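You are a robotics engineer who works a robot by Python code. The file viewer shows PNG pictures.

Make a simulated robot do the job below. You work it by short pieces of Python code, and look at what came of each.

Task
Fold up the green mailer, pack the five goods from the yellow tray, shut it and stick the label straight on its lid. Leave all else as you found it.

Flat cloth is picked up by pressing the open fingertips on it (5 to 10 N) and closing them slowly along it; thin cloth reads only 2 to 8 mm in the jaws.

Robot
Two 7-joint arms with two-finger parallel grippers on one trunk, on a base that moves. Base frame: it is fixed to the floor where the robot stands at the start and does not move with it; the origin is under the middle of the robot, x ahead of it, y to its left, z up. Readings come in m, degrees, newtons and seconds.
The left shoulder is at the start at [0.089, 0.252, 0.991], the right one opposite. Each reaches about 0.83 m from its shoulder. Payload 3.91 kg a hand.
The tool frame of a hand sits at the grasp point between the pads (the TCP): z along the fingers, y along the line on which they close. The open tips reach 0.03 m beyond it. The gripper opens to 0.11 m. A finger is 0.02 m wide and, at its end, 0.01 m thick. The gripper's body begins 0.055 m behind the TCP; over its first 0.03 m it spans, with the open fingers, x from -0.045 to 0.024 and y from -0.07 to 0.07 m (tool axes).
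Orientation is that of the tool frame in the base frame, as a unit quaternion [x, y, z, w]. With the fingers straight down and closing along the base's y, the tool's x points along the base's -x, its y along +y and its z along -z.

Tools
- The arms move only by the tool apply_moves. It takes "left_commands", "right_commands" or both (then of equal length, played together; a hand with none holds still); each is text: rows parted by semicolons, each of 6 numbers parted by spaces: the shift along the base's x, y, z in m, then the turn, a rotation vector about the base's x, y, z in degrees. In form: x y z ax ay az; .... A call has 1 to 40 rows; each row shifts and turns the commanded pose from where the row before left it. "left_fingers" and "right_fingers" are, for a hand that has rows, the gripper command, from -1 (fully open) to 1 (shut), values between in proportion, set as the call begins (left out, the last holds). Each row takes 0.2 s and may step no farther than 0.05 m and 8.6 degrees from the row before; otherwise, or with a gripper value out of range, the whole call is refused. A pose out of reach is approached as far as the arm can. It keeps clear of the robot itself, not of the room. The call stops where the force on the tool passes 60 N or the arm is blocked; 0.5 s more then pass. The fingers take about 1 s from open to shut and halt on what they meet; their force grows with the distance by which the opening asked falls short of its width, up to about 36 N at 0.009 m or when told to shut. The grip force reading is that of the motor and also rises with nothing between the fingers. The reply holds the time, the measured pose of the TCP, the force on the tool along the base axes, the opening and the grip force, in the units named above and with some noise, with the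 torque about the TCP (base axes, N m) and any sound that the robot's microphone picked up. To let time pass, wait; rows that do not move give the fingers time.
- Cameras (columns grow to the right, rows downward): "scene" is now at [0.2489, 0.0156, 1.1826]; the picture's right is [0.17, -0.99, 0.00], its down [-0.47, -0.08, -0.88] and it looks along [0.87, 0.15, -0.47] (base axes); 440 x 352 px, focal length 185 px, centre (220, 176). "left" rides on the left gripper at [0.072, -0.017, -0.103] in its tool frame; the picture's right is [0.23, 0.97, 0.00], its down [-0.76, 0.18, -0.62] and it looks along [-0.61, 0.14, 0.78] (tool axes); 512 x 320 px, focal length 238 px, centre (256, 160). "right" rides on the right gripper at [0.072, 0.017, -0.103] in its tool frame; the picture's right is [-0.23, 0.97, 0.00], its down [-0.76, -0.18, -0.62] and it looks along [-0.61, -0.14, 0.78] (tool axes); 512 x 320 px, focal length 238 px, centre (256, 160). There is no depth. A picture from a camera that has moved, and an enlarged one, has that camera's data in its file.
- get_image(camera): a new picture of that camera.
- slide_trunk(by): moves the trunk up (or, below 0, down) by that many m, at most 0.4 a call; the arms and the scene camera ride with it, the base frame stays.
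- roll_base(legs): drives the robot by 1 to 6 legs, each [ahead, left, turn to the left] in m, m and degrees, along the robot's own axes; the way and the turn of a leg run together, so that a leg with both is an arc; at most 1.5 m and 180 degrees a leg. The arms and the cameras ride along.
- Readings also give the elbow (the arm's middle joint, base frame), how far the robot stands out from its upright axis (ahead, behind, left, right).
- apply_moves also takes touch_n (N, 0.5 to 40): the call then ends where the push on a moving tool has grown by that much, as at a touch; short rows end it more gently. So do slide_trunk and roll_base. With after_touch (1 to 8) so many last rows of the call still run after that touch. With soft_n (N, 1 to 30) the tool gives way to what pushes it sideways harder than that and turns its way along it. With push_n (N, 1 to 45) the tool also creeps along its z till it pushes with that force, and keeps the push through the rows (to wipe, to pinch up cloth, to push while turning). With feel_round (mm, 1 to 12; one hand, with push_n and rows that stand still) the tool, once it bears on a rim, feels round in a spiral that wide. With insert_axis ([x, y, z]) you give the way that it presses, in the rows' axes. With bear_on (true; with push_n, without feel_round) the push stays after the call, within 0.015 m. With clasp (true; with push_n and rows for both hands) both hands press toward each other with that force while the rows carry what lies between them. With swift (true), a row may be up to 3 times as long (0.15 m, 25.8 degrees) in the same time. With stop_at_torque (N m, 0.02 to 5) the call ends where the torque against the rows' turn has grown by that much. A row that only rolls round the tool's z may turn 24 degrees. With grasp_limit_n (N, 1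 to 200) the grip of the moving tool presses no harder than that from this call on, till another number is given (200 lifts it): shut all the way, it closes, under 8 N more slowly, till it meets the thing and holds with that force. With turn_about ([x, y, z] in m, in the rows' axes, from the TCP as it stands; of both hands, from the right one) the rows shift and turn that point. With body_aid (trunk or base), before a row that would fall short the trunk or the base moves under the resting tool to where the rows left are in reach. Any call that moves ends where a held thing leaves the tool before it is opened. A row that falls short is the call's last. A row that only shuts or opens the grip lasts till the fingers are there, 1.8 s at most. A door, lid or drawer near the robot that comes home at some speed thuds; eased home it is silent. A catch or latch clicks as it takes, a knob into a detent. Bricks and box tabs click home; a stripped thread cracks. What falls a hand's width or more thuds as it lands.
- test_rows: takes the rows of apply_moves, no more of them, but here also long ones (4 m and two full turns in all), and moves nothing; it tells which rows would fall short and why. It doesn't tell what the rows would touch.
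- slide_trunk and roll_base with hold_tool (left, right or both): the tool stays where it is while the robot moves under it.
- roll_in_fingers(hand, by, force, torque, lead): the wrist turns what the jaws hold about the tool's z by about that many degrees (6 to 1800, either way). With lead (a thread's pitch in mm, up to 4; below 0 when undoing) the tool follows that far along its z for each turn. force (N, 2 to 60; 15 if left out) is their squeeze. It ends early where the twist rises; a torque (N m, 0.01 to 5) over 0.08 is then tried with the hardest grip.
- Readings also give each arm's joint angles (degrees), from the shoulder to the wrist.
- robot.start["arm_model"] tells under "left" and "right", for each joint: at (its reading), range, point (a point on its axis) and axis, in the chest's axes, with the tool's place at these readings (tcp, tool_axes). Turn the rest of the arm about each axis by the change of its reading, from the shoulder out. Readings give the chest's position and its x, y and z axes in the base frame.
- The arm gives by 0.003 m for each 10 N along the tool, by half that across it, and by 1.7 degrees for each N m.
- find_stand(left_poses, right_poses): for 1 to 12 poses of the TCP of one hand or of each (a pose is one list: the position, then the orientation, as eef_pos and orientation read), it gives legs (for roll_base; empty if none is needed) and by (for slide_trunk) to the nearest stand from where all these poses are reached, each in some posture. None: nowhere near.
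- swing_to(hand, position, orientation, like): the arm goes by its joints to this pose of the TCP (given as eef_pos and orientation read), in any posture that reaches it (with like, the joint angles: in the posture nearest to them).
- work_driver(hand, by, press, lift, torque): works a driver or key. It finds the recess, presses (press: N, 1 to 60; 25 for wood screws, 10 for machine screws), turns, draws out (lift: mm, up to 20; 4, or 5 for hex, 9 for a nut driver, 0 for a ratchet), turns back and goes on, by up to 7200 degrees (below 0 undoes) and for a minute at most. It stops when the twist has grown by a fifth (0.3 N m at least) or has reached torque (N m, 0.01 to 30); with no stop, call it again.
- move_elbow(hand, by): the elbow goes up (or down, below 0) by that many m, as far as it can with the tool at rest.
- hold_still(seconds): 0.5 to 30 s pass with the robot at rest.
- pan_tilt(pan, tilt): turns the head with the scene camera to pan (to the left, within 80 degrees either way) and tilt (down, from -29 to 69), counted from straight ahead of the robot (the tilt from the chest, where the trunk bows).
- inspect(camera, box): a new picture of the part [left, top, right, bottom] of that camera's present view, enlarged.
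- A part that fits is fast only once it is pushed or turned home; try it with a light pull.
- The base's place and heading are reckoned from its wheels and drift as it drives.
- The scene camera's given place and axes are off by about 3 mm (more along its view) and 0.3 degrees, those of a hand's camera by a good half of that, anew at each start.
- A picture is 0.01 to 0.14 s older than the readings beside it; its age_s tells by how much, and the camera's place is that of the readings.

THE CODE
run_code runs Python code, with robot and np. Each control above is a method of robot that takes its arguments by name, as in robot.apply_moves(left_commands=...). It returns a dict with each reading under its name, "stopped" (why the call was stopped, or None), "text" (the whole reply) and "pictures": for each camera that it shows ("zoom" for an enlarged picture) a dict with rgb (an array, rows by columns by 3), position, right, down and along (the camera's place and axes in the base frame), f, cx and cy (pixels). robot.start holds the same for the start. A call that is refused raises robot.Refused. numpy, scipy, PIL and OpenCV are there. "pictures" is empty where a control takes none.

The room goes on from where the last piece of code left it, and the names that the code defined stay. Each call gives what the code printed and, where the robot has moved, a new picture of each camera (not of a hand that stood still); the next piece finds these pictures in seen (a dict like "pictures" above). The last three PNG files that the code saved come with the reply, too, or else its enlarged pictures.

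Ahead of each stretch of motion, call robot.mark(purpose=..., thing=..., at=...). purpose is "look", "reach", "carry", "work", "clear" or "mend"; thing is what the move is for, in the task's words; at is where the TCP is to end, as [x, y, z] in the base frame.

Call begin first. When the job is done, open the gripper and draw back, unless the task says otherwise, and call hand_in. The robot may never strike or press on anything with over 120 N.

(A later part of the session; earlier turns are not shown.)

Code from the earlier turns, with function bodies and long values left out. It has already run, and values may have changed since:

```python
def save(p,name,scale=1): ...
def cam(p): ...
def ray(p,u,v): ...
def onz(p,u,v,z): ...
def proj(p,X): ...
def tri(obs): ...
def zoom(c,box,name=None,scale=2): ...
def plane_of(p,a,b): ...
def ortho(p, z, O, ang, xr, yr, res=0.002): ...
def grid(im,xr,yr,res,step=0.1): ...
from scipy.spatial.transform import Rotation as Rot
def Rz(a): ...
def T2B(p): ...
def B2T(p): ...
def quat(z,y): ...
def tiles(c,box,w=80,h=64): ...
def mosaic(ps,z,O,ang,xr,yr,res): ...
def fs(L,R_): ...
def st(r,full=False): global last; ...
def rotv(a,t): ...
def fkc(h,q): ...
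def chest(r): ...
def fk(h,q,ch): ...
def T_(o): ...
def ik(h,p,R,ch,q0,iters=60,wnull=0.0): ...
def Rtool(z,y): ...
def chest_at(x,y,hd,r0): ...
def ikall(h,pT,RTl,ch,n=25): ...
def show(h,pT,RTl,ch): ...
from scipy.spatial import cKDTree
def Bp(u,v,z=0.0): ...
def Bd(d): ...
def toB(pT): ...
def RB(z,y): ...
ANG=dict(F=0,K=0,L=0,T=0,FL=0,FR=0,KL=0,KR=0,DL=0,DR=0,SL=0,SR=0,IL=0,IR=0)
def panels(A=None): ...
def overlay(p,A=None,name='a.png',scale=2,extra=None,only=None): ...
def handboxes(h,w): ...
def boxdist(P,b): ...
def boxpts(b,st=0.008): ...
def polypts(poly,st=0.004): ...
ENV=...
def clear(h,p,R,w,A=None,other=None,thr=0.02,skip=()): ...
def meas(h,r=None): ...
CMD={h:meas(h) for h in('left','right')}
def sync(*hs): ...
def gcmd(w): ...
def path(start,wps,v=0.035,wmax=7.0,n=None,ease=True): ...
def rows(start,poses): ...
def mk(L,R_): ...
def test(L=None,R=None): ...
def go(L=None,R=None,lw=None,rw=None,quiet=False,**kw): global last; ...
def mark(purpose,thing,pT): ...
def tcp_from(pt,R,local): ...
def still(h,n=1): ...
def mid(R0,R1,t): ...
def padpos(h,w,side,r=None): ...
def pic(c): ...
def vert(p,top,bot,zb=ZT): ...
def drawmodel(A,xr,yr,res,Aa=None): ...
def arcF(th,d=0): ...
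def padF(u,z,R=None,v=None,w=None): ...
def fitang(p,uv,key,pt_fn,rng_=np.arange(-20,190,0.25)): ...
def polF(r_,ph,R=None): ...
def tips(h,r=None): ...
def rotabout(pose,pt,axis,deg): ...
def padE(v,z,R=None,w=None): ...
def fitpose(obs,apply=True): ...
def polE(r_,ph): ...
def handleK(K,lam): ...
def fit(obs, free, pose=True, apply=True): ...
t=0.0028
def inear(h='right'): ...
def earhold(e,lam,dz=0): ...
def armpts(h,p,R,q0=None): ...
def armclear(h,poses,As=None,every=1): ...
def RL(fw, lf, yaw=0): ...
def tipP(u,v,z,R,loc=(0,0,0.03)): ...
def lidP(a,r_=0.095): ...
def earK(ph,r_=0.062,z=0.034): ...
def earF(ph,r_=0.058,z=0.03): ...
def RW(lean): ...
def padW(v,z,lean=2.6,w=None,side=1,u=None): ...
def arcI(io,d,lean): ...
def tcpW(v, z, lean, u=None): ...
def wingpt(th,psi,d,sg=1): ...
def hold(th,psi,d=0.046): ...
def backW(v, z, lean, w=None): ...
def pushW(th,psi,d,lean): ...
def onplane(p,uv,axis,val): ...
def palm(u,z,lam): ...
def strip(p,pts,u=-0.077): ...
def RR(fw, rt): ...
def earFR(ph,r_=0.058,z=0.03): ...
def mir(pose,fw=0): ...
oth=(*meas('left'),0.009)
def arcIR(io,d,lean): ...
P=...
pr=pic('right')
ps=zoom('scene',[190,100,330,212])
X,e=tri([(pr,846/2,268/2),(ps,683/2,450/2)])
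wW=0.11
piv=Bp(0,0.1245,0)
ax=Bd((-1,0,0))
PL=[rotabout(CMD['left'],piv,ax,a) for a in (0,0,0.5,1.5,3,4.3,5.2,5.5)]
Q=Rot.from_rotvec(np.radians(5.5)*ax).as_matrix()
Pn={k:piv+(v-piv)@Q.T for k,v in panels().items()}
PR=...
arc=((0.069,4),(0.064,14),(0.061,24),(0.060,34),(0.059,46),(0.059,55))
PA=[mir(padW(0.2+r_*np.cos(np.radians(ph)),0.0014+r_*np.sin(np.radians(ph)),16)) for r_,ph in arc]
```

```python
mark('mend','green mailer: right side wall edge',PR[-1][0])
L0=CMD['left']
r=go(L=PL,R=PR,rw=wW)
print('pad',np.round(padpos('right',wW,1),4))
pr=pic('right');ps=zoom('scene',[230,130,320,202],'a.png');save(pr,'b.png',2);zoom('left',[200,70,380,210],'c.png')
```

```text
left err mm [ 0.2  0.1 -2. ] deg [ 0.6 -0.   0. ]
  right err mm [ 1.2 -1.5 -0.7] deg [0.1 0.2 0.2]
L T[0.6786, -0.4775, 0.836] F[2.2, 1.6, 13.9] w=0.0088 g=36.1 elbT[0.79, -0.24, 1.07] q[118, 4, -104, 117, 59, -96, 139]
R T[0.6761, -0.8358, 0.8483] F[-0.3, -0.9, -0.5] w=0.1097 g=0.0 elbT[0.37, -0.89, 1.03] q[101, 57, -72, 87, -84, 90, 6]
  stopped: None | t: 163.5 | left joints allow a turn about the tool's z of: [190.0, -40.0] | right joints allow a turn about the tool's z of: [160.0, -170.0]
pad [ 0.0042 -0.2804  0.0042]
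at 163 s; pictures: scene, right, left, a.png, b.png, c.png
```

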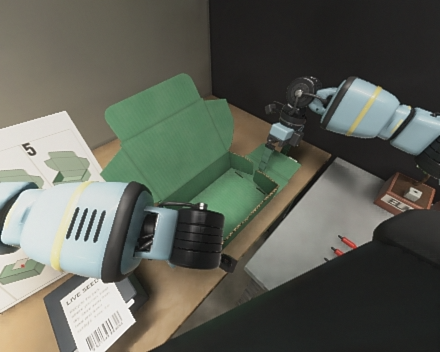

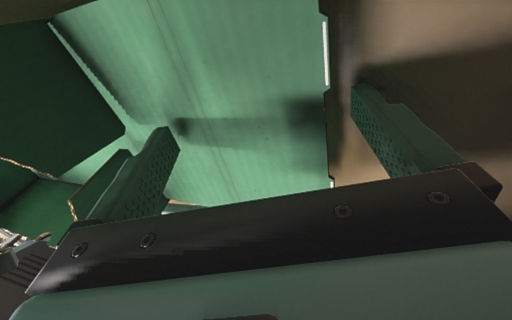

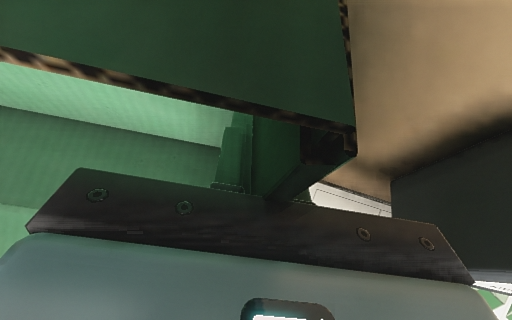

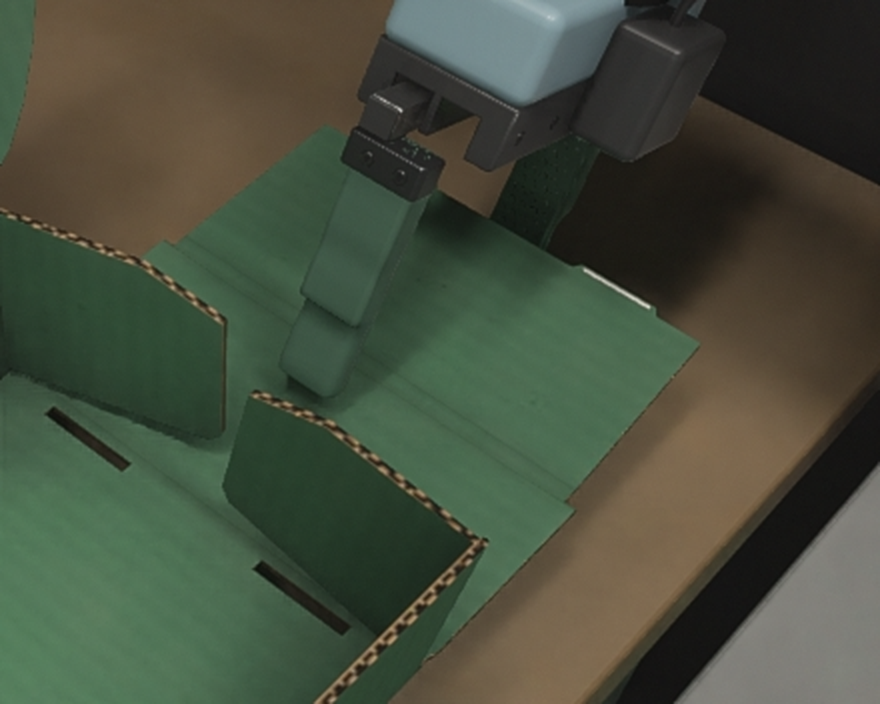

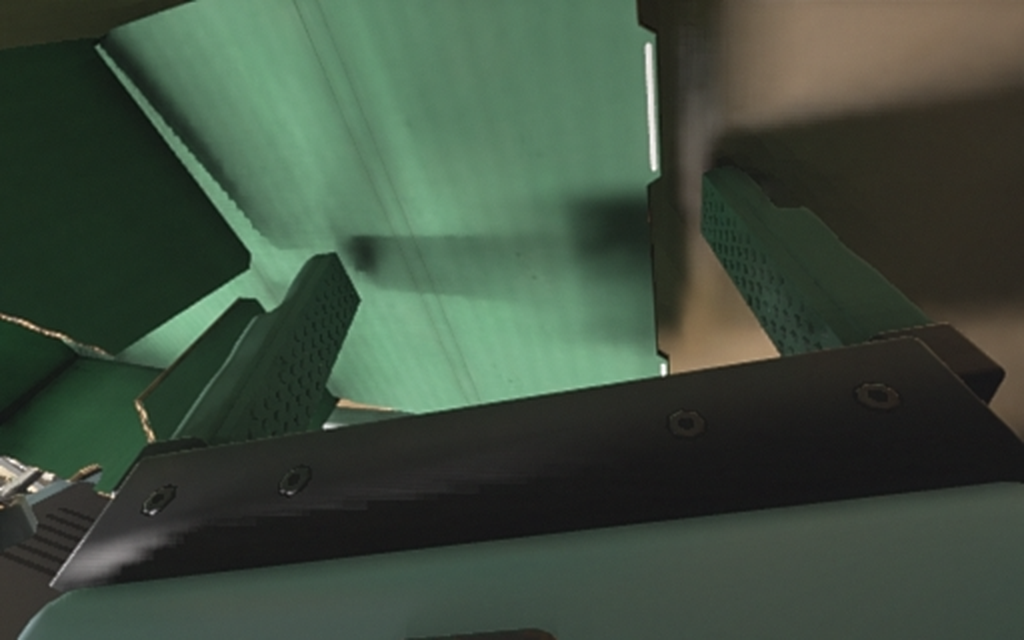

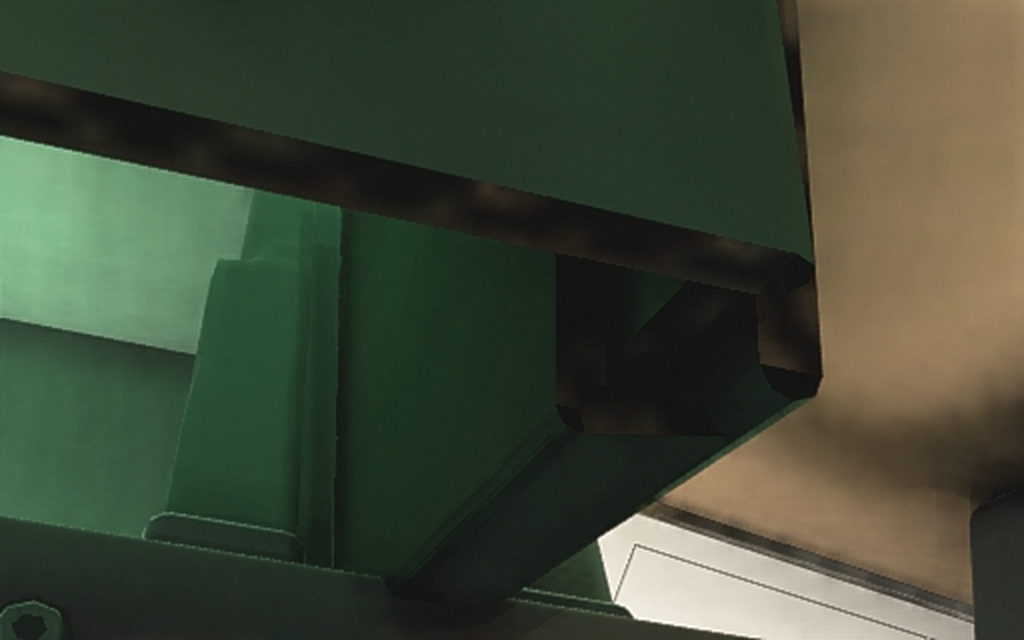

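```python
X,e=tri([(pr,658/2,351/2),(ps,572/2,265/2)]);print(toB(B2T(X)),e)
X,e=tri([(pr,668/2,356/2),(ps,582/2,264/2)]);print(toB(B2T(X)),e)
print(onplane(ps,(700/2,344/2),0,-0.074),onplane(ps,(574/2,509/2),0,-0.0805),onplane(ps,(428/2,658/2),0,-0.0805))
```

```text
[-0.02582544 -0.27120687  0.03652995] [[1.5, 1.7], [-2.0, 0.8]]
[-0.02785093 -0.27398389  0.03647947] [[1.6, 1.7], [-2.0, 0.8]]
[-0.074  -0.2725  0.0351] [-0.0805 -0.1953  0.0243] [-0.0805 -0.1219  0.0203]
at 163 s; pictures: none, as the robot has not moved
```

```python
PL2=[rotabout(L0,piv,ax,a) for a in (5.3,3.6,1.6,0.3,0,0)]
arc=((0.0665,4),(0.064,14),(0.061,24),(0.060,34),(0.059,46),(0.059,56))
PA=[mir(padW(0.2+r_*np.cos(np.radians(ph)),0.0014+r_*np.sin(np.radians(ph)),16)) for r_,ph in arc]
mark('work','green mailer: fold the right inner wall up',PA[-1][0])
r=go(L=PL2,R=PA)
print('pad',np.round(padpos('right',wW,1),4))
pr=pic('right');ps=zoom('scene',[210,110,330,206]);overlay(ps,dict(IR=60),'a.png');overlay(pr,dict(IR=60),'b.png')
```

```text
left err mm [-0.1 -0.1 -0.8] deg [ 0.   0.2 -0.1]
  right err mm [-2.3 -2.3  0.1] deg [-0.1  0.2 -0.1]
L T[0.6783, -0.4813, 0.8368] F[0.1, 2.2, 16.2] w=0.0088 g=35.7 elbT[0.78, -0.25, 1.07] q[119, 2, -104, 114, 63, -98, 136]
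R T[0.6733, -0.7907, 0.8944] F[0.2, -3.7, 0.7] w=0.1101 g=0.6 elbT[0.37, -0.89, 1.04] q[105, 57, -70, 96, -82, 93, 16]
  stopped: None | t: 165.2 | left joints allow a turn about the tool's z of: [210.0, -40.0] | right joints allow a turn about the tool's z of: [150.0, -180.0]
pad [ 0.0006 -0.2354  0.0504]
at 165 s; pictures: scene, right, left, a.png, b.png
```

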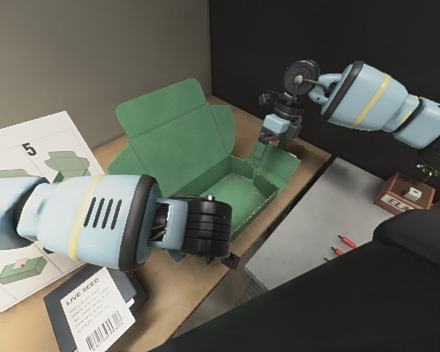

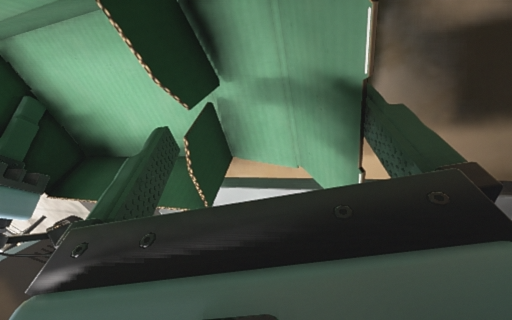

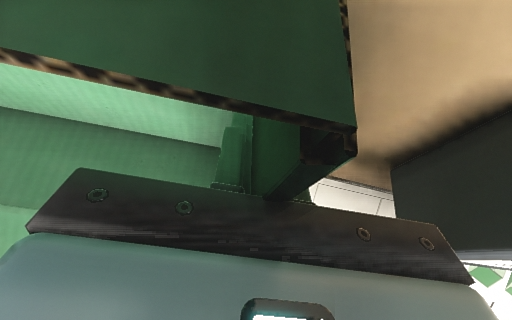

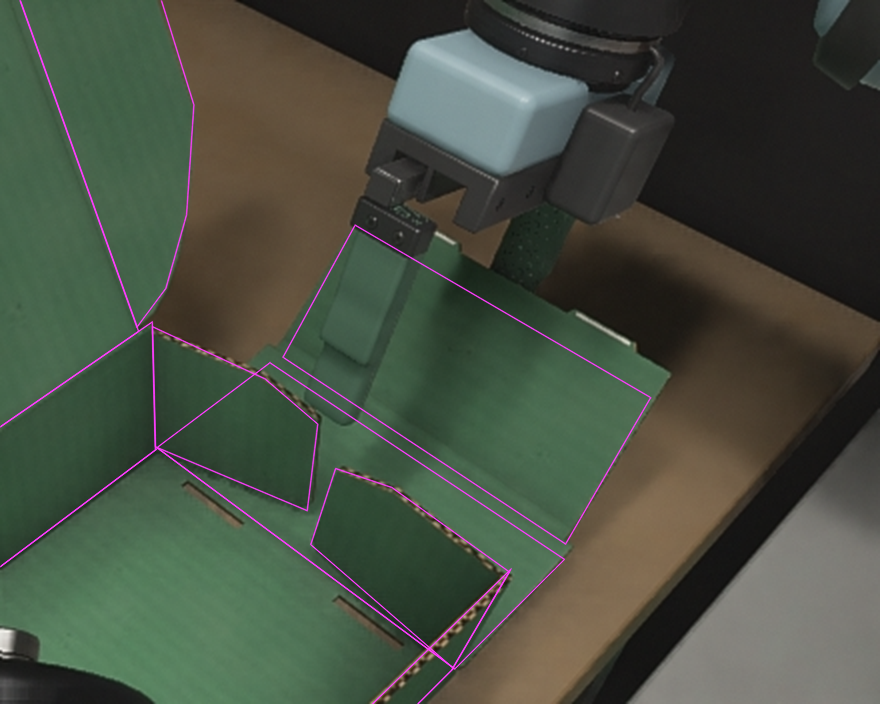

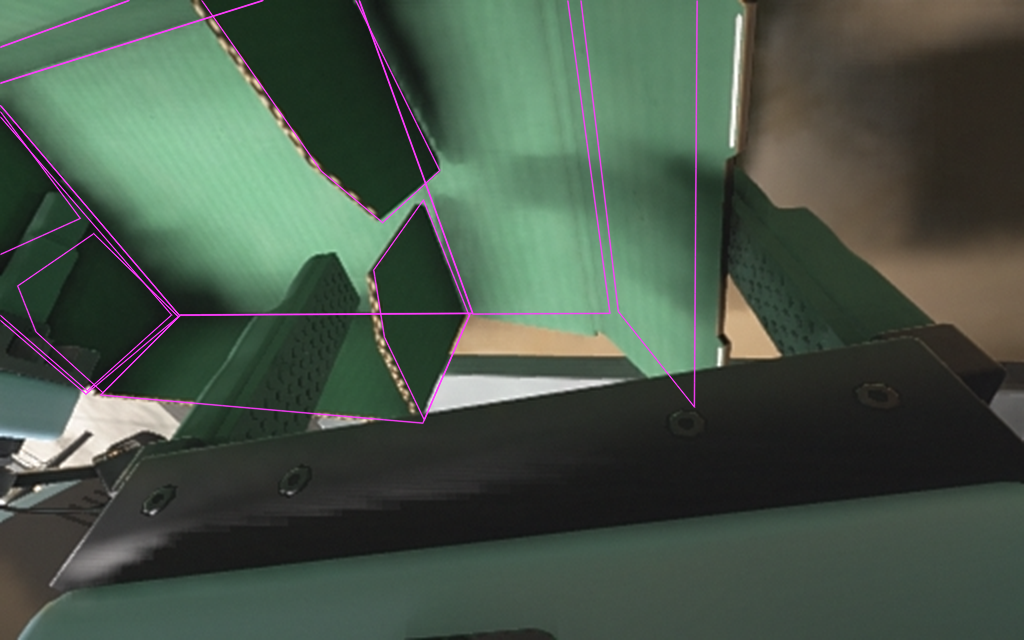

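```python
fit([(pr,(597/2,335/2),('SR',1)),(ps,(571/2,549/2),('SR',1)),(ps,(670/2,374/2),('IR',1)),(ps,(272/2,345/2),('SR',2)),(pr,(470/2,314/2),(-0.0805,-0.1205,t)),
 (ps,(183/2,484/2),(0.0585,-0.1135,t)),(ps,(241/2,524/2),(0.0258,-0.1135,t)),(ps,(335/2,598/2),(-0.0258,-0.1135,t)),(ps,(402/2,645/2),(-0.0585,-0.1135,t))],['SR','IR'])
X,e=tri([(pr,717/2,342/2),(ps,565/2,314/2)]);print(toB(B2T(X)),e)
print(np.round([toB(x) for x in panels()['IR']],4))
print(wingpt(ANG['SR'],ANG['SR']+ANG['IR'],0.07))
```

```text
pose [ 0.6756 -0.5987 -1.3557] {'SR': 11.0, 'IR': 41.2} res mm [ 1.5 -0.1  0.9 -1.9 -0.4  1.3  0.5 -0.5 -0.2  1.6 -0.1 -0.4 -0.9  0.8
 -0.5  0.1 -1.5  0.9]
[-0.02665565 -0.24413603  0.07659759] [[-1.2, -1.3], [1.2, -0.5]]
[[-0.077  -0.2009  0.0191]
 [-0.074  -0.2437  0.0745]
 [ 0.074  -0.2437  0.0745]
 [ 0.077  -0.2009  0.0191]]
(np.float64(0.24520430955855688), np.float64(0.07446722642278371))
at 165 s; pictures: none, as the robot has not moved
```

```python
uW=0.003
H0=mir(hold(16,80))
mark('work','green mailer: raise the right side wall',mir(hold(84,91))[0])
r=go(R=still('right',1)+path(CMD['right'],[H0],n=4,ease=False)+[H0],rw=0)
P=[mir(hold(*a)) for a in ((20,81),(28,83),(38,85),(48,87),(59,89),(70,90),(79,90.5),(84,91))]
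for a,q in zip((20,28,38,48,59,70,79,84),P): print(a,clear('right',*q,0.003,A=dict(SR=a,IR=85-a),other=oth,skip=('IR',)))
test(R=P)
pr=pic('right');ps=zoom('scene',[210,110,330,206]);overlay(ps,dict(SR=16,IR=64),'a.png');overlay(pr,dict(SR=16,IR=64),'b.png')
```

```text
right err mm [-0.4  2.9 -1.2] deg [1.3 0.1 0.5]
L T[0.678, -0.4815, 0.8367] F[1.4, 1.2, 14.7] w=0.0088 g=36.7 elbT[0.79, -0.25, 1.07] q[119, 2, -104, 114, 63, -98, 136]
R T[0.6732, -0.8087, 0.9006] F[-1.0, 4.2, -2.1] w=0.0021 g=35.9 elbT[0.37, -0.89, 1.05] q[106, 57, -70, 95, -86, 95, 16]
  stopped: None | t: 167.7 | right joints allow a turn about the tool's z of: [150.0, -180.0]
20 
28 
38 
48 
59 
70 
79 
84 
TEST 0 8 every row is in reach
at 168 s; pictures: scene, right, a.png, b.png
```

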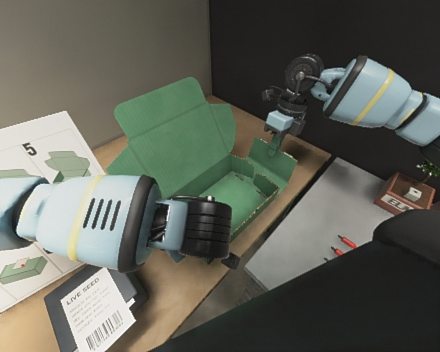

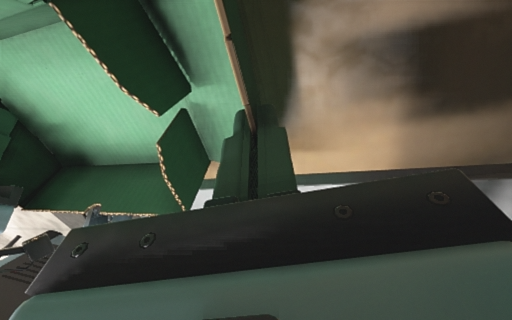

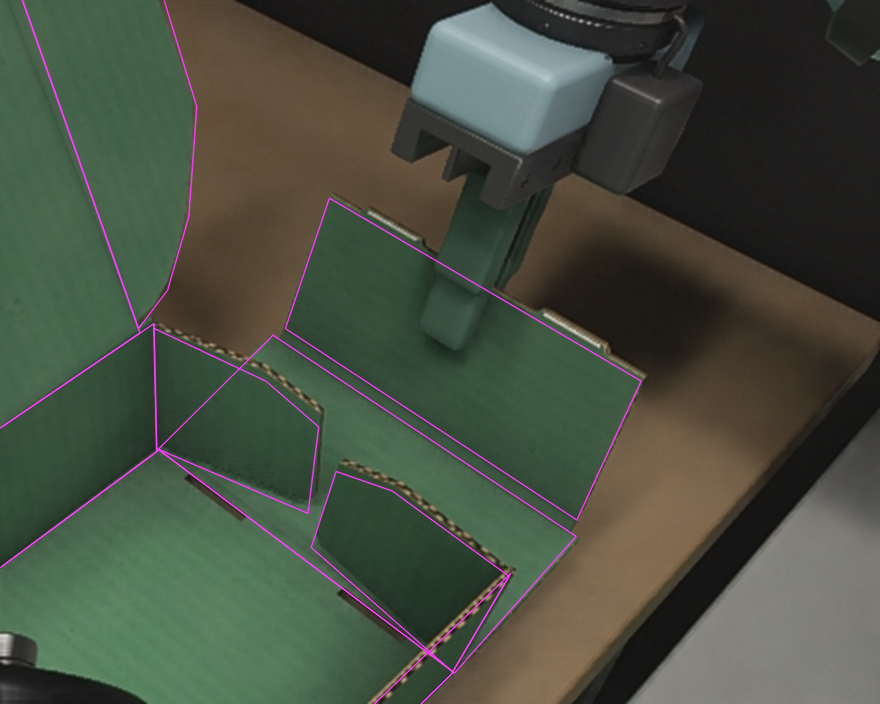

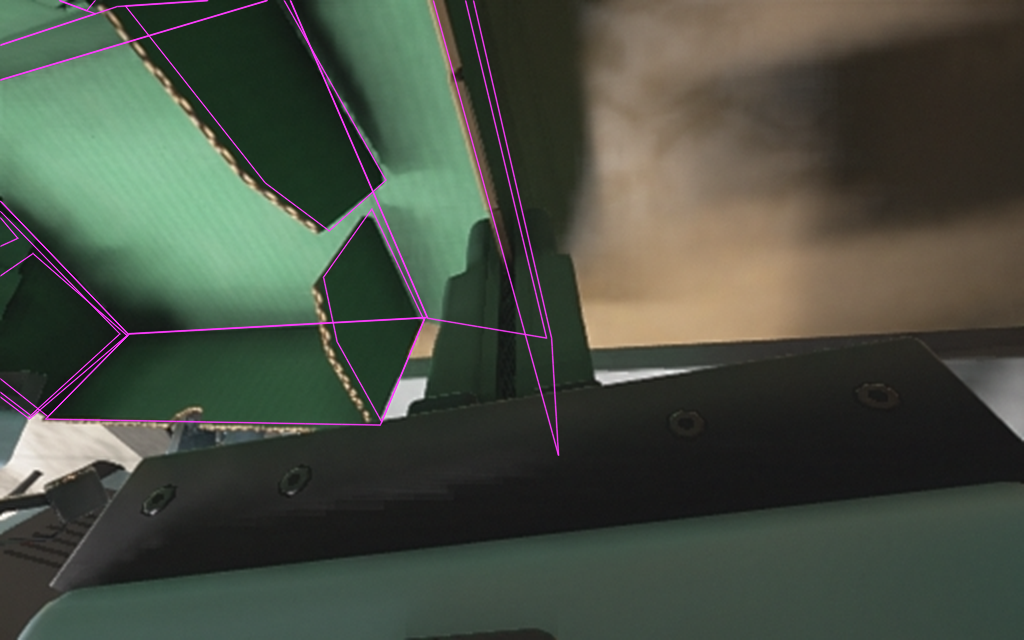

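```python
def off(q,d): return (q[0]+Bd(d),q[1])
P=[off(mir(hold(*a)),(0,0.002,-0.0005)) for a in ((20,81),(28,83),(38,85),(48,87),(59,89),(70,90),(79,90.5),(84,91))]
r=go(R=P[:4])
pr=pic('right');ps=zoom('scene',[210,110,330,206]);overlay(ps,dict(SR=48,IR=39),'a.png');overlay(pr,dict(SR=48,IR=39),'b.png')
```

```text
right err mm [-0.5  0.4  1.6] deg [0.2 0.2 0.1]
L T[0.678, -0.4814, 0.8367] F[0.4, 1.9, 16.3] w=0.0089 g=36.1 elbT[0.78, -0.25, 1.07] q[118, 2, -104, 114, 62, -98, 136]
R T[0.6739, -0.7759, 0.9412] F[-0.4, -0.6, -1.0] w=0.0021 g=36.3 elbT[0.39, -0.88, 1.07] q[112, 54, -72, 103, -89, 101, 26]
  stopped: None | t: 168.9 | right joints allow a turn about the tool's z of: [140.0, -190.0]
at 169 s; pictures: scene, right, a.png, b.png
```

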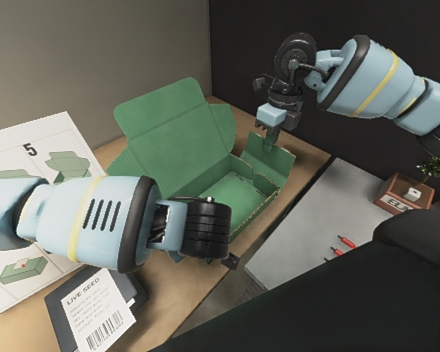

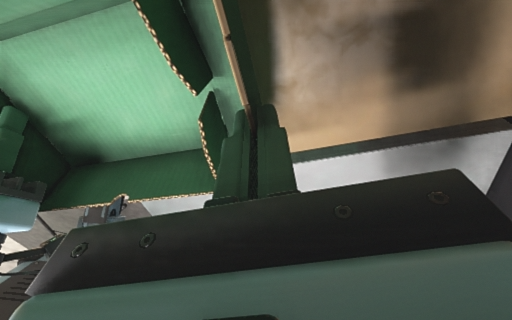

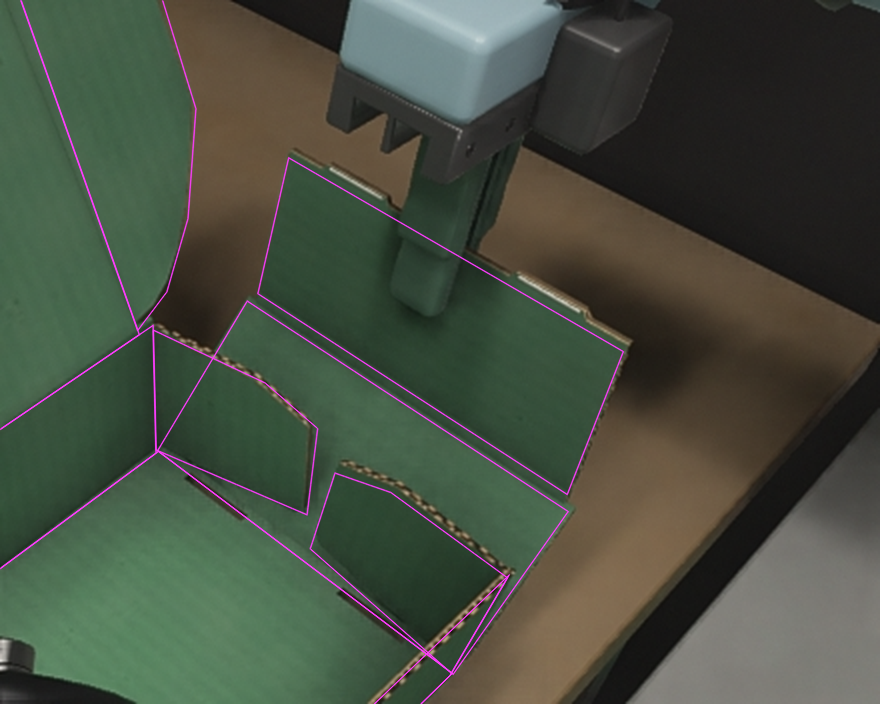

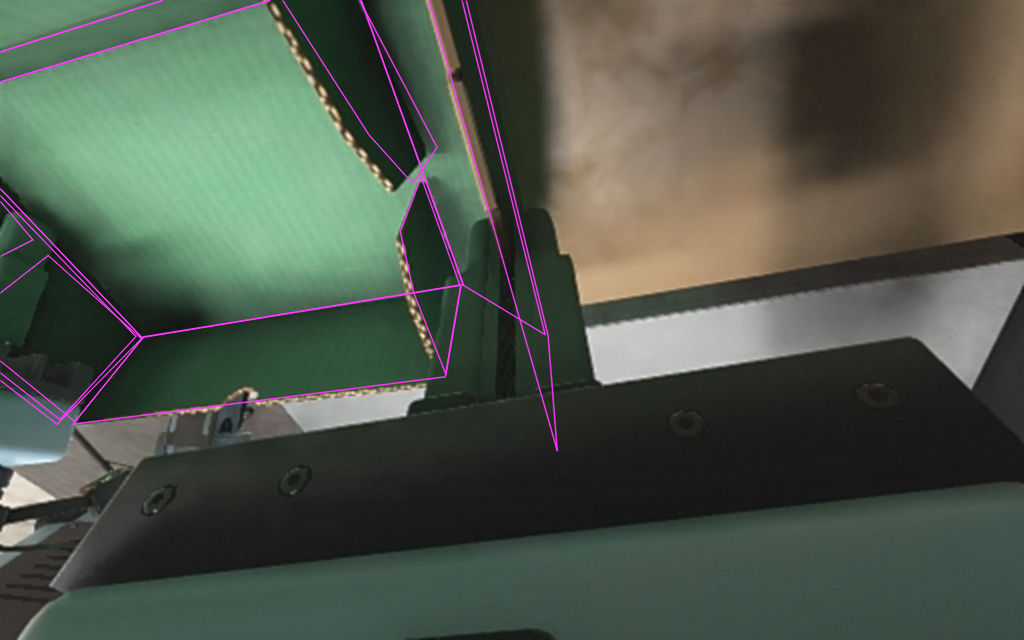

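```python
P2_=[off(q,(0,0,-0.002)) for q in P[4:]]
r=go(R=P2_+[P2_[-1]])
ps0=zoom('scene',[210,110,330,206]);overlay(ps0,dict(SR=84,IR=7),'c.png')
sync('right');wW=0.075;uW=0.0
P=path(CMD['right'],[mir(q) for q in (tcpW(0.14,0.13,1),tcpW(0.18,0.138,7),backW(0.215,0.146,17),backW(0.232,0.125,22),backW(0.215,0.088,24))],v=0.024)
for i,q in enumerate(P): print(i,np.round(toB(q[0]),3),'wristY',np.round((q[0]-q[1][:,2]*0.24)[1],3),clear('right',*q,wW,A=dict(SR=40,IR=28),other=oth,thr=0.015))
test(R=P);armclear('right',P,every=2)
```

```text
right err mm [ 0.3 -0.7  0.2] deg [0.  0.3 0.2]
L T[0.6788, -0.4817, 0.8366] F[0.5, 1.5, 15.9] w=0.0088 g=36.1 elbT[0.79, -0.25, 1.07] q[118, 2, -104, 114, 63, -98, 136]
R T[0.6759, -0.726, 0.9578] F[1.2, -2.1, -1.0] w=0.0021 g=36.2 elbT[0.42, -0.87, 1.07] q[115, 49, -72, 109, -90, 104, 37]
  stopped: None | t: 170.0 | right joints allow a turn about the tool's z of: [130.0, -200.0]
0 [-0.    -0.144  0.161] wristY -0.749 
1 [-0.    -0.161  0.165] wristY -0.776 IR/f+ 11
2 [-0.    -0.18   0.168] wristY -0.806 IR/f+ 14
3 [ 0.    -0.201  0.167] wristY -0.838 
4 [ 0.    -0.224  0.166] wristY -0.872 
5 [-0.    -0.247  0.164] wristY -0.905 
6 [-0.    -0.265  0.16 ] wristY -0.933 
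7 [-0.    -0.28   0.146] wristY -0.961 wall/wrist -4
8 [-0.    -0.283  0.128] wristY -0.973 wall/wrist -12
9 [ 0.    -0.279  0.112] wristY -0.972 wall/wrist -11
10 [ 0.    -0.267  0.095] wristY -0.963 IR/F- 10, wall/wrist -5
TEST 0 11 every row is in reach
   arm 0 e0 elb [ 0.4  -0.88  1.07] [114  52 -71 107 -88 103  34] {}
   arm 2 e0 elb [ 0.39 -0.89  1.08] [114  55 -69 101 -85 103  25] {}
   arm 4 e0 elb [ 0.37 -0.89  1.07] [113  57 -68  93 -82 102  15] {}
   arm 6 e0 elb [ 0.37 -0.89  1.07] [112  58 -68  83 -79 103   6] {'wall': 29}
   arm 8 e0 elb [ 0.37 -0.89  1.06] [108  58 -68  76 -77 101  -1] {'wall': -6}
   arm 10 e0 elb [ 0.36 -0.89  1.04] [104  58 -68  78 -76  97  -1] {'wall': 5}
at 170 s; pictures: scene, right, c.png
```

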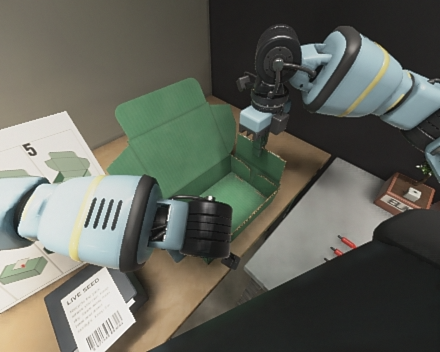

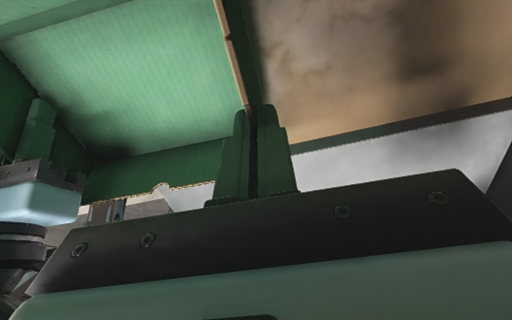

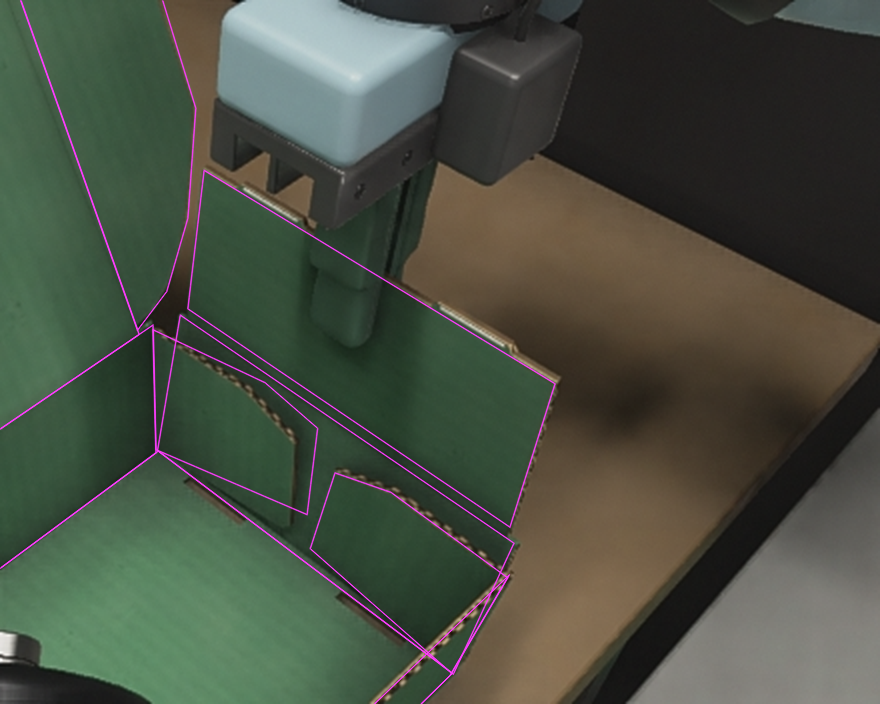

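```python
P=path(CMD['right'],[mir(q) for q in (tcpW(0.14,0.132,1),tcpW(0.18,0.139,4),backW(0.208,0.143,6),backW(0.226,0.134,6))],v=0.024)
for i,q in enumerate(P): print(i,np.round(toB(q[0]),3),'wristY',np.round((q[0]-q[1][:,2]*0.24)[1],3),clear('right',*q,wW,A=dict(SR=40,IR=28),other=oth,thr=0.015))
o=robot.test_rows(**mk(None,P));print(o['text']);armclear('right',P,every=2)
```

```text
0 [-0.    -0.143  0.163] wristY -0.746 
1 [-0.    -0.16   0.166] wristY -0.769 IR/f+ 14
2 [-0.    -0.18   0.169] wristY -0.794 
3 [ 0.    -0.201  0.169] wristY -0.818 
4 [ 0.    -0.222  0.168] wristY -0.842 
5 [ 0.    -0.241  0.167] wristY -0.863 
6 [ 0.    -0.258  0.166] wristY -0.882 
7 [ 0.    -0.273  0.157] wristY -0.897 
every row is in reach
   arm 0 e0 elb [ 0.4  -0.88  1.08] [115  52 -71 108 -88 104  34] {}
   arm 2 e0 elb [ 0.39 -0.89  1.08] [114  55 -70 102 -87 104  26] {}
   arm 4 e0 elb [ 0.38 -0.89  1.08] [114  57 -70  96 -87 104  18] {}
   arm 6 e0 elb [ 0.37 -0.89  1.08] [114  58 -70  90 -87 104  11] {}
   arm 7 e0 elb [ 0.37 -0.89  1.08] [113  58 -70  88 -88 103   8] {}
at 170 s; pictures: scene
```

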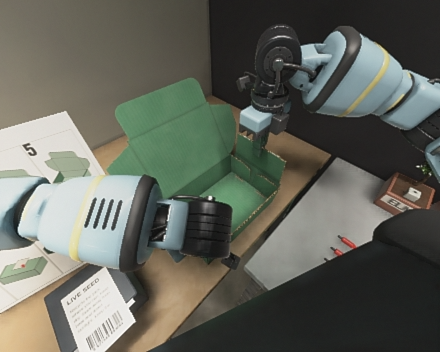

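```python
mark('reach','green mailer: outside of the right inner wall',P[-1][0])
r=go(R=P,rw=wW)
pr=pic('right');ps=zoom('scene',[210,110,330,206]);overlay(ps,dict(SR=40,IR=28),'a.png');overlay(pr,dict(SR=40,IR=28),'b.png')
```

```text
right err mm [-0.6 -0.4 -2. ] deg [0.4 0.3 0. ]
L T[0.6788, -0.4818, 0.8367] F[0.8, -0.7, 15.4] w=0.0088 g=36.3 elbT[0.79, -0.25, 1.07] q[118, 1, -104, 113, 63, -98, 136]
R T[0.6686, -0.8723, 0.9552] F[0.1, 0.9, 0.6] w=0.0747 g=0.1 elbT[0.37, -0.89, 1.07] q[112, 58, -69, 88, -88, 104, 8]
  stopped: None | t: 172.1 | right joints allow a turn about the tool's z of: [160.0, -180.0]
at 172 s; pictures: scene, right, a.png, b.png
```

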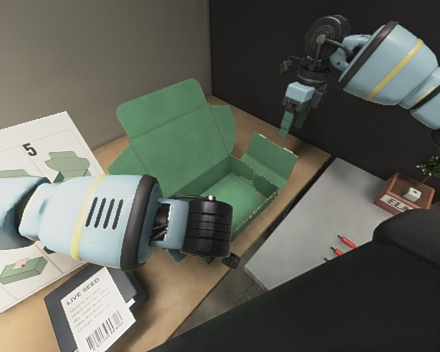

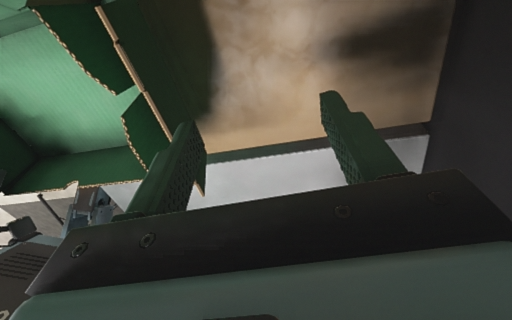

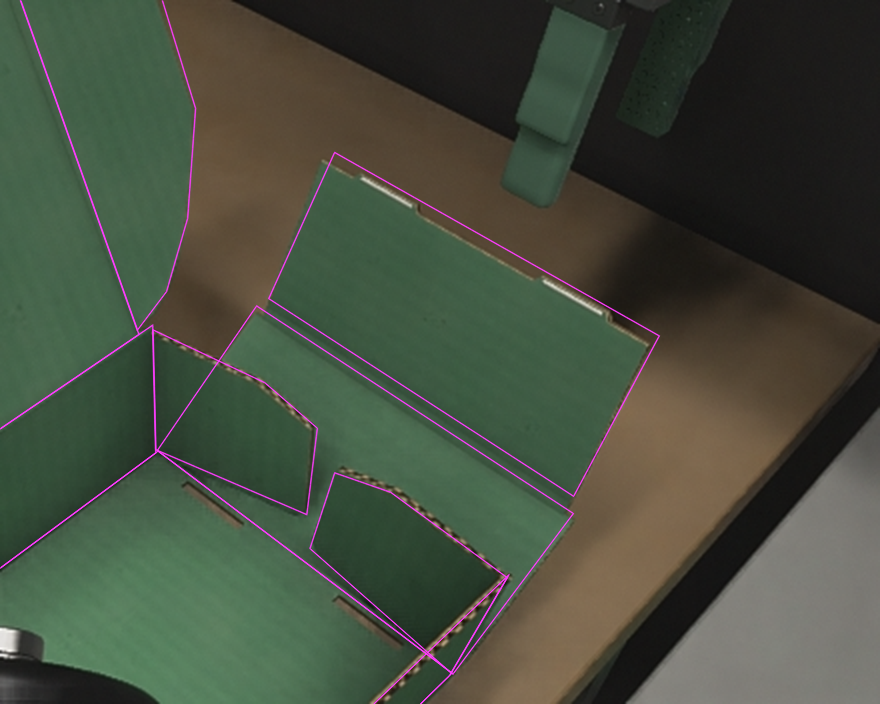

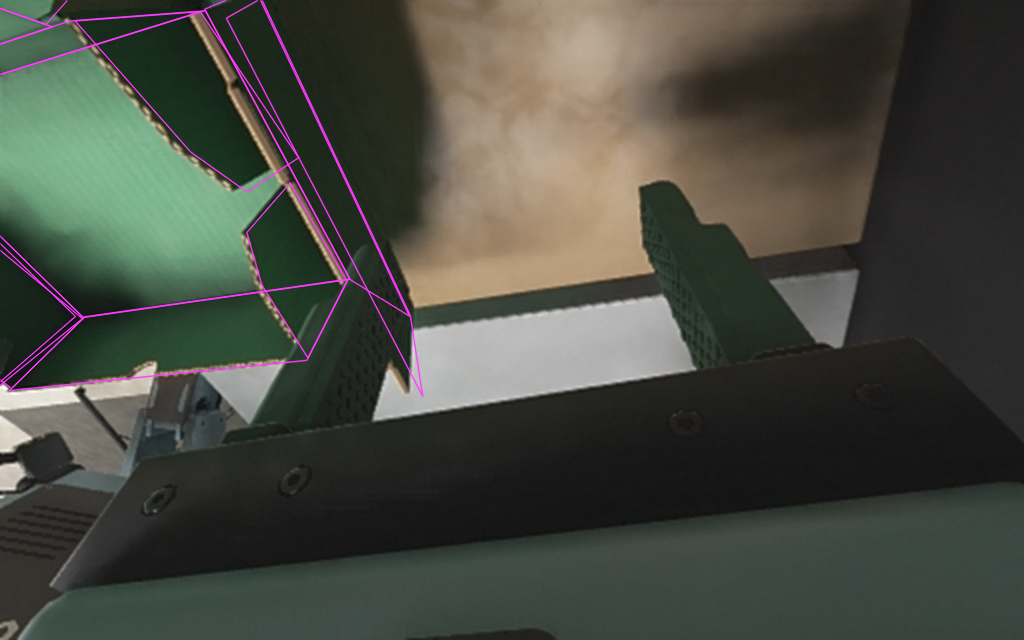

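```python
PA=[mir(q) for q in (backW(0.228,0.118,6),backW(0.221,0.105,7),backW(0.203,0.101,9),backW(0.18,0.101,12))]
spec=[(58,106,.032,16),(71,121,.032,19),(83,135,.033,20),(89,147,.035,19),(90.5,160,.038,17),(90.5,173,.042,16),(90.5,183,.046,15)]
PB=[mir(pushW(*a)) for a in spec]
for q in PA: print(np.round(toB(q[0]),3),'wristY',np.round((q[0]-q[1][:,2]*0.24)[1],3),clear('right',*q,wW,other=oth,thr=0.025,skip=('IR','SR')))
for a,q in zip(spec,PB): print(a[:2],np.round(toB(q[0]),3),clear('right',*q,wW,A=dict(SR=a[0],IR=a[1]-a[0]),other=oth,thr=0.015))
o=robot.test_rows(**mk(None,PA+PB));print(o['text']);armclear('right',PA+PB,every=2)
# later poses
for q,w in ((mir(padW(0.1275,0.036,12,w=0.052)),0.052),(mir(padW(0.1265,0.022,7,w=0.031)),0.031),(mir(padW(0.1268,0.021,2,w=0.018)),0.018)):
    print(clear('right',*q,w,A=dict(SR=90,IR=150),other=oth,thr=0.025,skip=('IR','SR','KR','FR')))
```

```text
[ 0.    -0.275  0.141] wristY -0.899 
[ 0.    -0.269  0.127] wristY -0.896 
[-0.    -0.251  0.122] wristY -0.888 
[-0.    -0.229  0.119] wristY -0.878 
(58, 106) [-0.    -0.207  0.119] IR/f- 0
(71, 121) [ 0.    -0.183  0.121] IR/f- 0
(83, 135) [ 0.    -0.159  0.119] IR/f- 0
(89, 147) [-0.    -0.143  0.117] IR/f- 0
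(90.5, 160) [ 0.    -0.133  0.112] IR/f- 1
(90.5, 173) [ 0.    -0.126  0.105] IR/f- -0
(90.5, 183) [ 0.    -0.121  0.098] KR/f+ 15, IR/f- -1
every row is in reach
   arm 0 e0 elb [ 0.37 -0.89  1.07] [111  58 -69  88 -89 102   8] {}
   arm 2 e0 elb [ 0.36 -0.89  1.06] [108  58 -69  91 -87  99  10] {}
   arm 4 e0 elb [ 0.37 -0.89  1.05] [106  58 -68  94 -81  96  15] {}
   arm 6 e0 elb [ 0.37 -0.89  1.04] [105  57 -67 100 -78  94  22] {}
   arm 8 e0 elb [ 0.38 -0.88  1.04] [105  55 -69 104 -81  93  27] {}
   arm 10 e0 elb [ 0.39 -0.88  1.04] [104  54 -70 106 -84  92  30] {}
DR/cam 22
base/f+ 21, L/cam 20, DR/cam 16, table/f+ 20.8
base/f- 20, L/cam 18, DR/cam 17, table/f+ 20.7
at 172 s; pictures: scene
```

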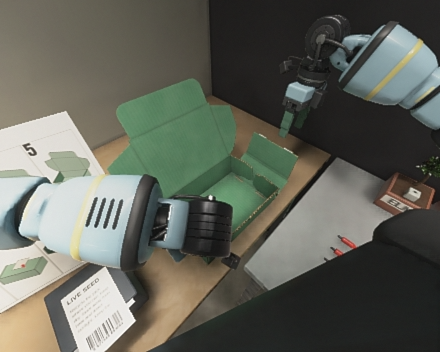

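```python
mark('work','green mailer: roll the right side wall over the ears',PB[-1][0])
r=go(R=PA+PB+[PB[-1]]*1)
print(np.round(padpos('right',wW,-1),4),np.round(padpos('right',wW,1),4))
pr=pic('right');ps=zoom('scene',[200,120,310,208]);overlay(ps,dict(SR=89,IR=96),'a.png');overlay(pr,dict(SR=89,IR=96),'b.png')
```

```text
right err mm [-1.2  0.1  0.5] deg [ 0.4 -0.1 -0.2]
L T[0.6787, -0.4816, 0.8367] F[1.1, 0.3, 12.8] w=0.0088 g=35.5 elbT[0.79, -0.25, 1.07] q[119, 2, -103, 114, 64, -99, 136]
R T[0.6716, -0.7195, 0.8984] F[0.2, -0.3, 1.8] w=0.0747 g=0.1 elbT[0.39, -0.88, 1.04] q[106, 54, -71, 106, -83, 91, 30]
  stopped: None | t: 174.8 | right joints allow a turn about the tool's z of: [140.0, -200.0]
[-0.001  -0.0768  0.0794] [-0.0012 -0.1491  0.0595]
at 175 s; pictures: scene, right, a.png, b.png
```

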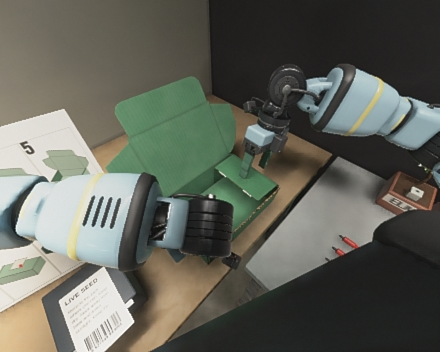

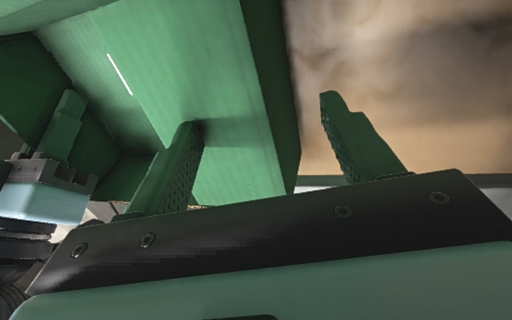

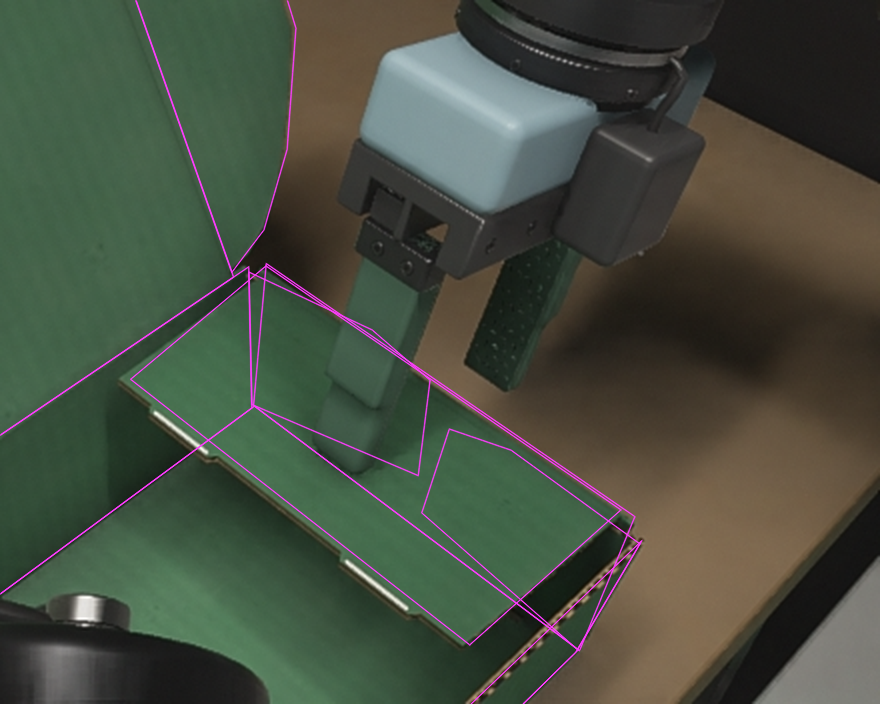

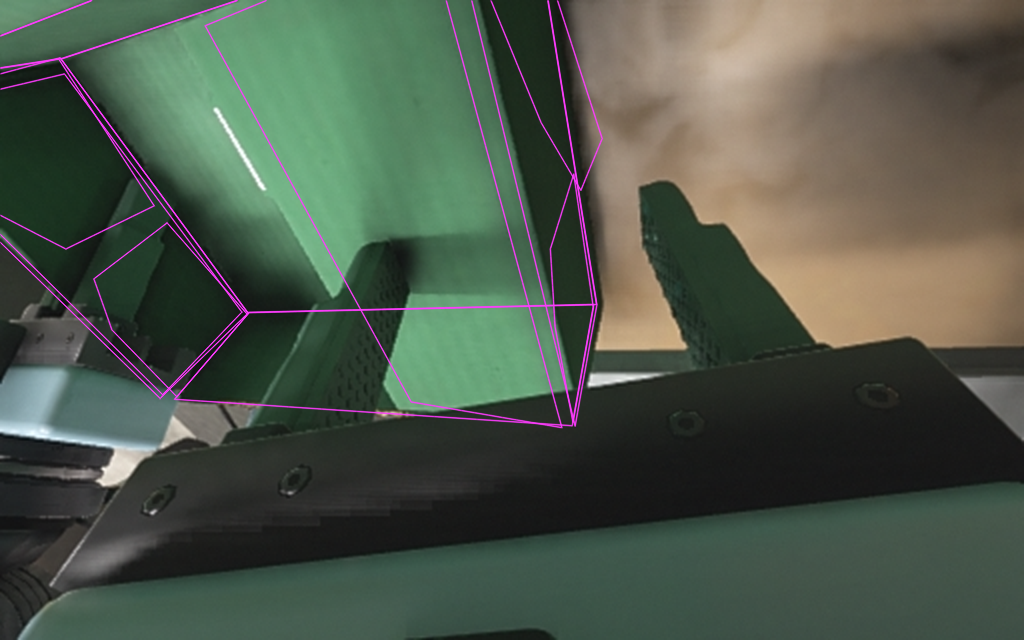

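```python
sync('right');uW=0.001
mark('work','green mailer: roll the right inner wall down',mir(padW(0.125,0.02,0,w=0.01))[0])
r=go(R=path(CMD['right'],[mir(padW(0.1275,0.036,12,w=0.052),2)],n=4,ease=False),rw=0.052)
r=go(R=path(CMD['right'],[mir(padW(0.1265,0.022,7,w=0.031),5)],n=4,ease=False),rw=0.031)
w=r['right_gripper_width'];print(np.round(padpos('right',w,-1),4),np.round(padpos('right',w,1),4))
pr=pic('right');ps=zoom('scene',[215,135,295,199],'a.png');save(pr,'b.png',2)
```

```text
right err mm [ 1.   0.5 -1. ] deg [0.2 0.3 0.2]
L T[0.6788, -0.4816, 0.8367] F[1.0, 0.0, 14.8] w=0.0088 g=36.0 elbT[0.78, -0.25, 1.07] q[119, 2, -103, 114, 63, -99, 136]
R T[0.674, -0.7065, 0.8697] F[-0.5, 0.8, 2.3] w=0.0519 g=1.2 elbT[0.39, -0.88, 1.03] q[104, 53, -74, 109, -89, 87, 32]
  stopped: None | t: 176.1 | right joints allow a turn about the tool's z of: [140.0, -200.0]
  right err mm [ 0.2 -0.1 -0.6] deg [0.  0.3 0.3]
L T[0.6788, -0.4816, 0.8367] F[-0.1, -0.8, 13.6] w=0.0088 g=36.1 elbT[0.78, -0.25, 1.07] q[119, 2, -103, 114, 63, -99, 136]
R T[0.6715, -0.7135, 0.853] F[-0.8, 2.2, 2.0] w=0.0311 g=0.8 elbT[0.38, -0.88, 1.03] q[103, 54, -76, 112, -97, 86, 34]
  stopped: None | t: 177.3 | right joints allow a turn about the tool's z of: [140.0, -200.0]
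[ 0.0008 -0.0958  0.0252] [ 0.0013 -0.1266  0.0214]
at 177 s; pictures: scene, right, a.png, b.png
```

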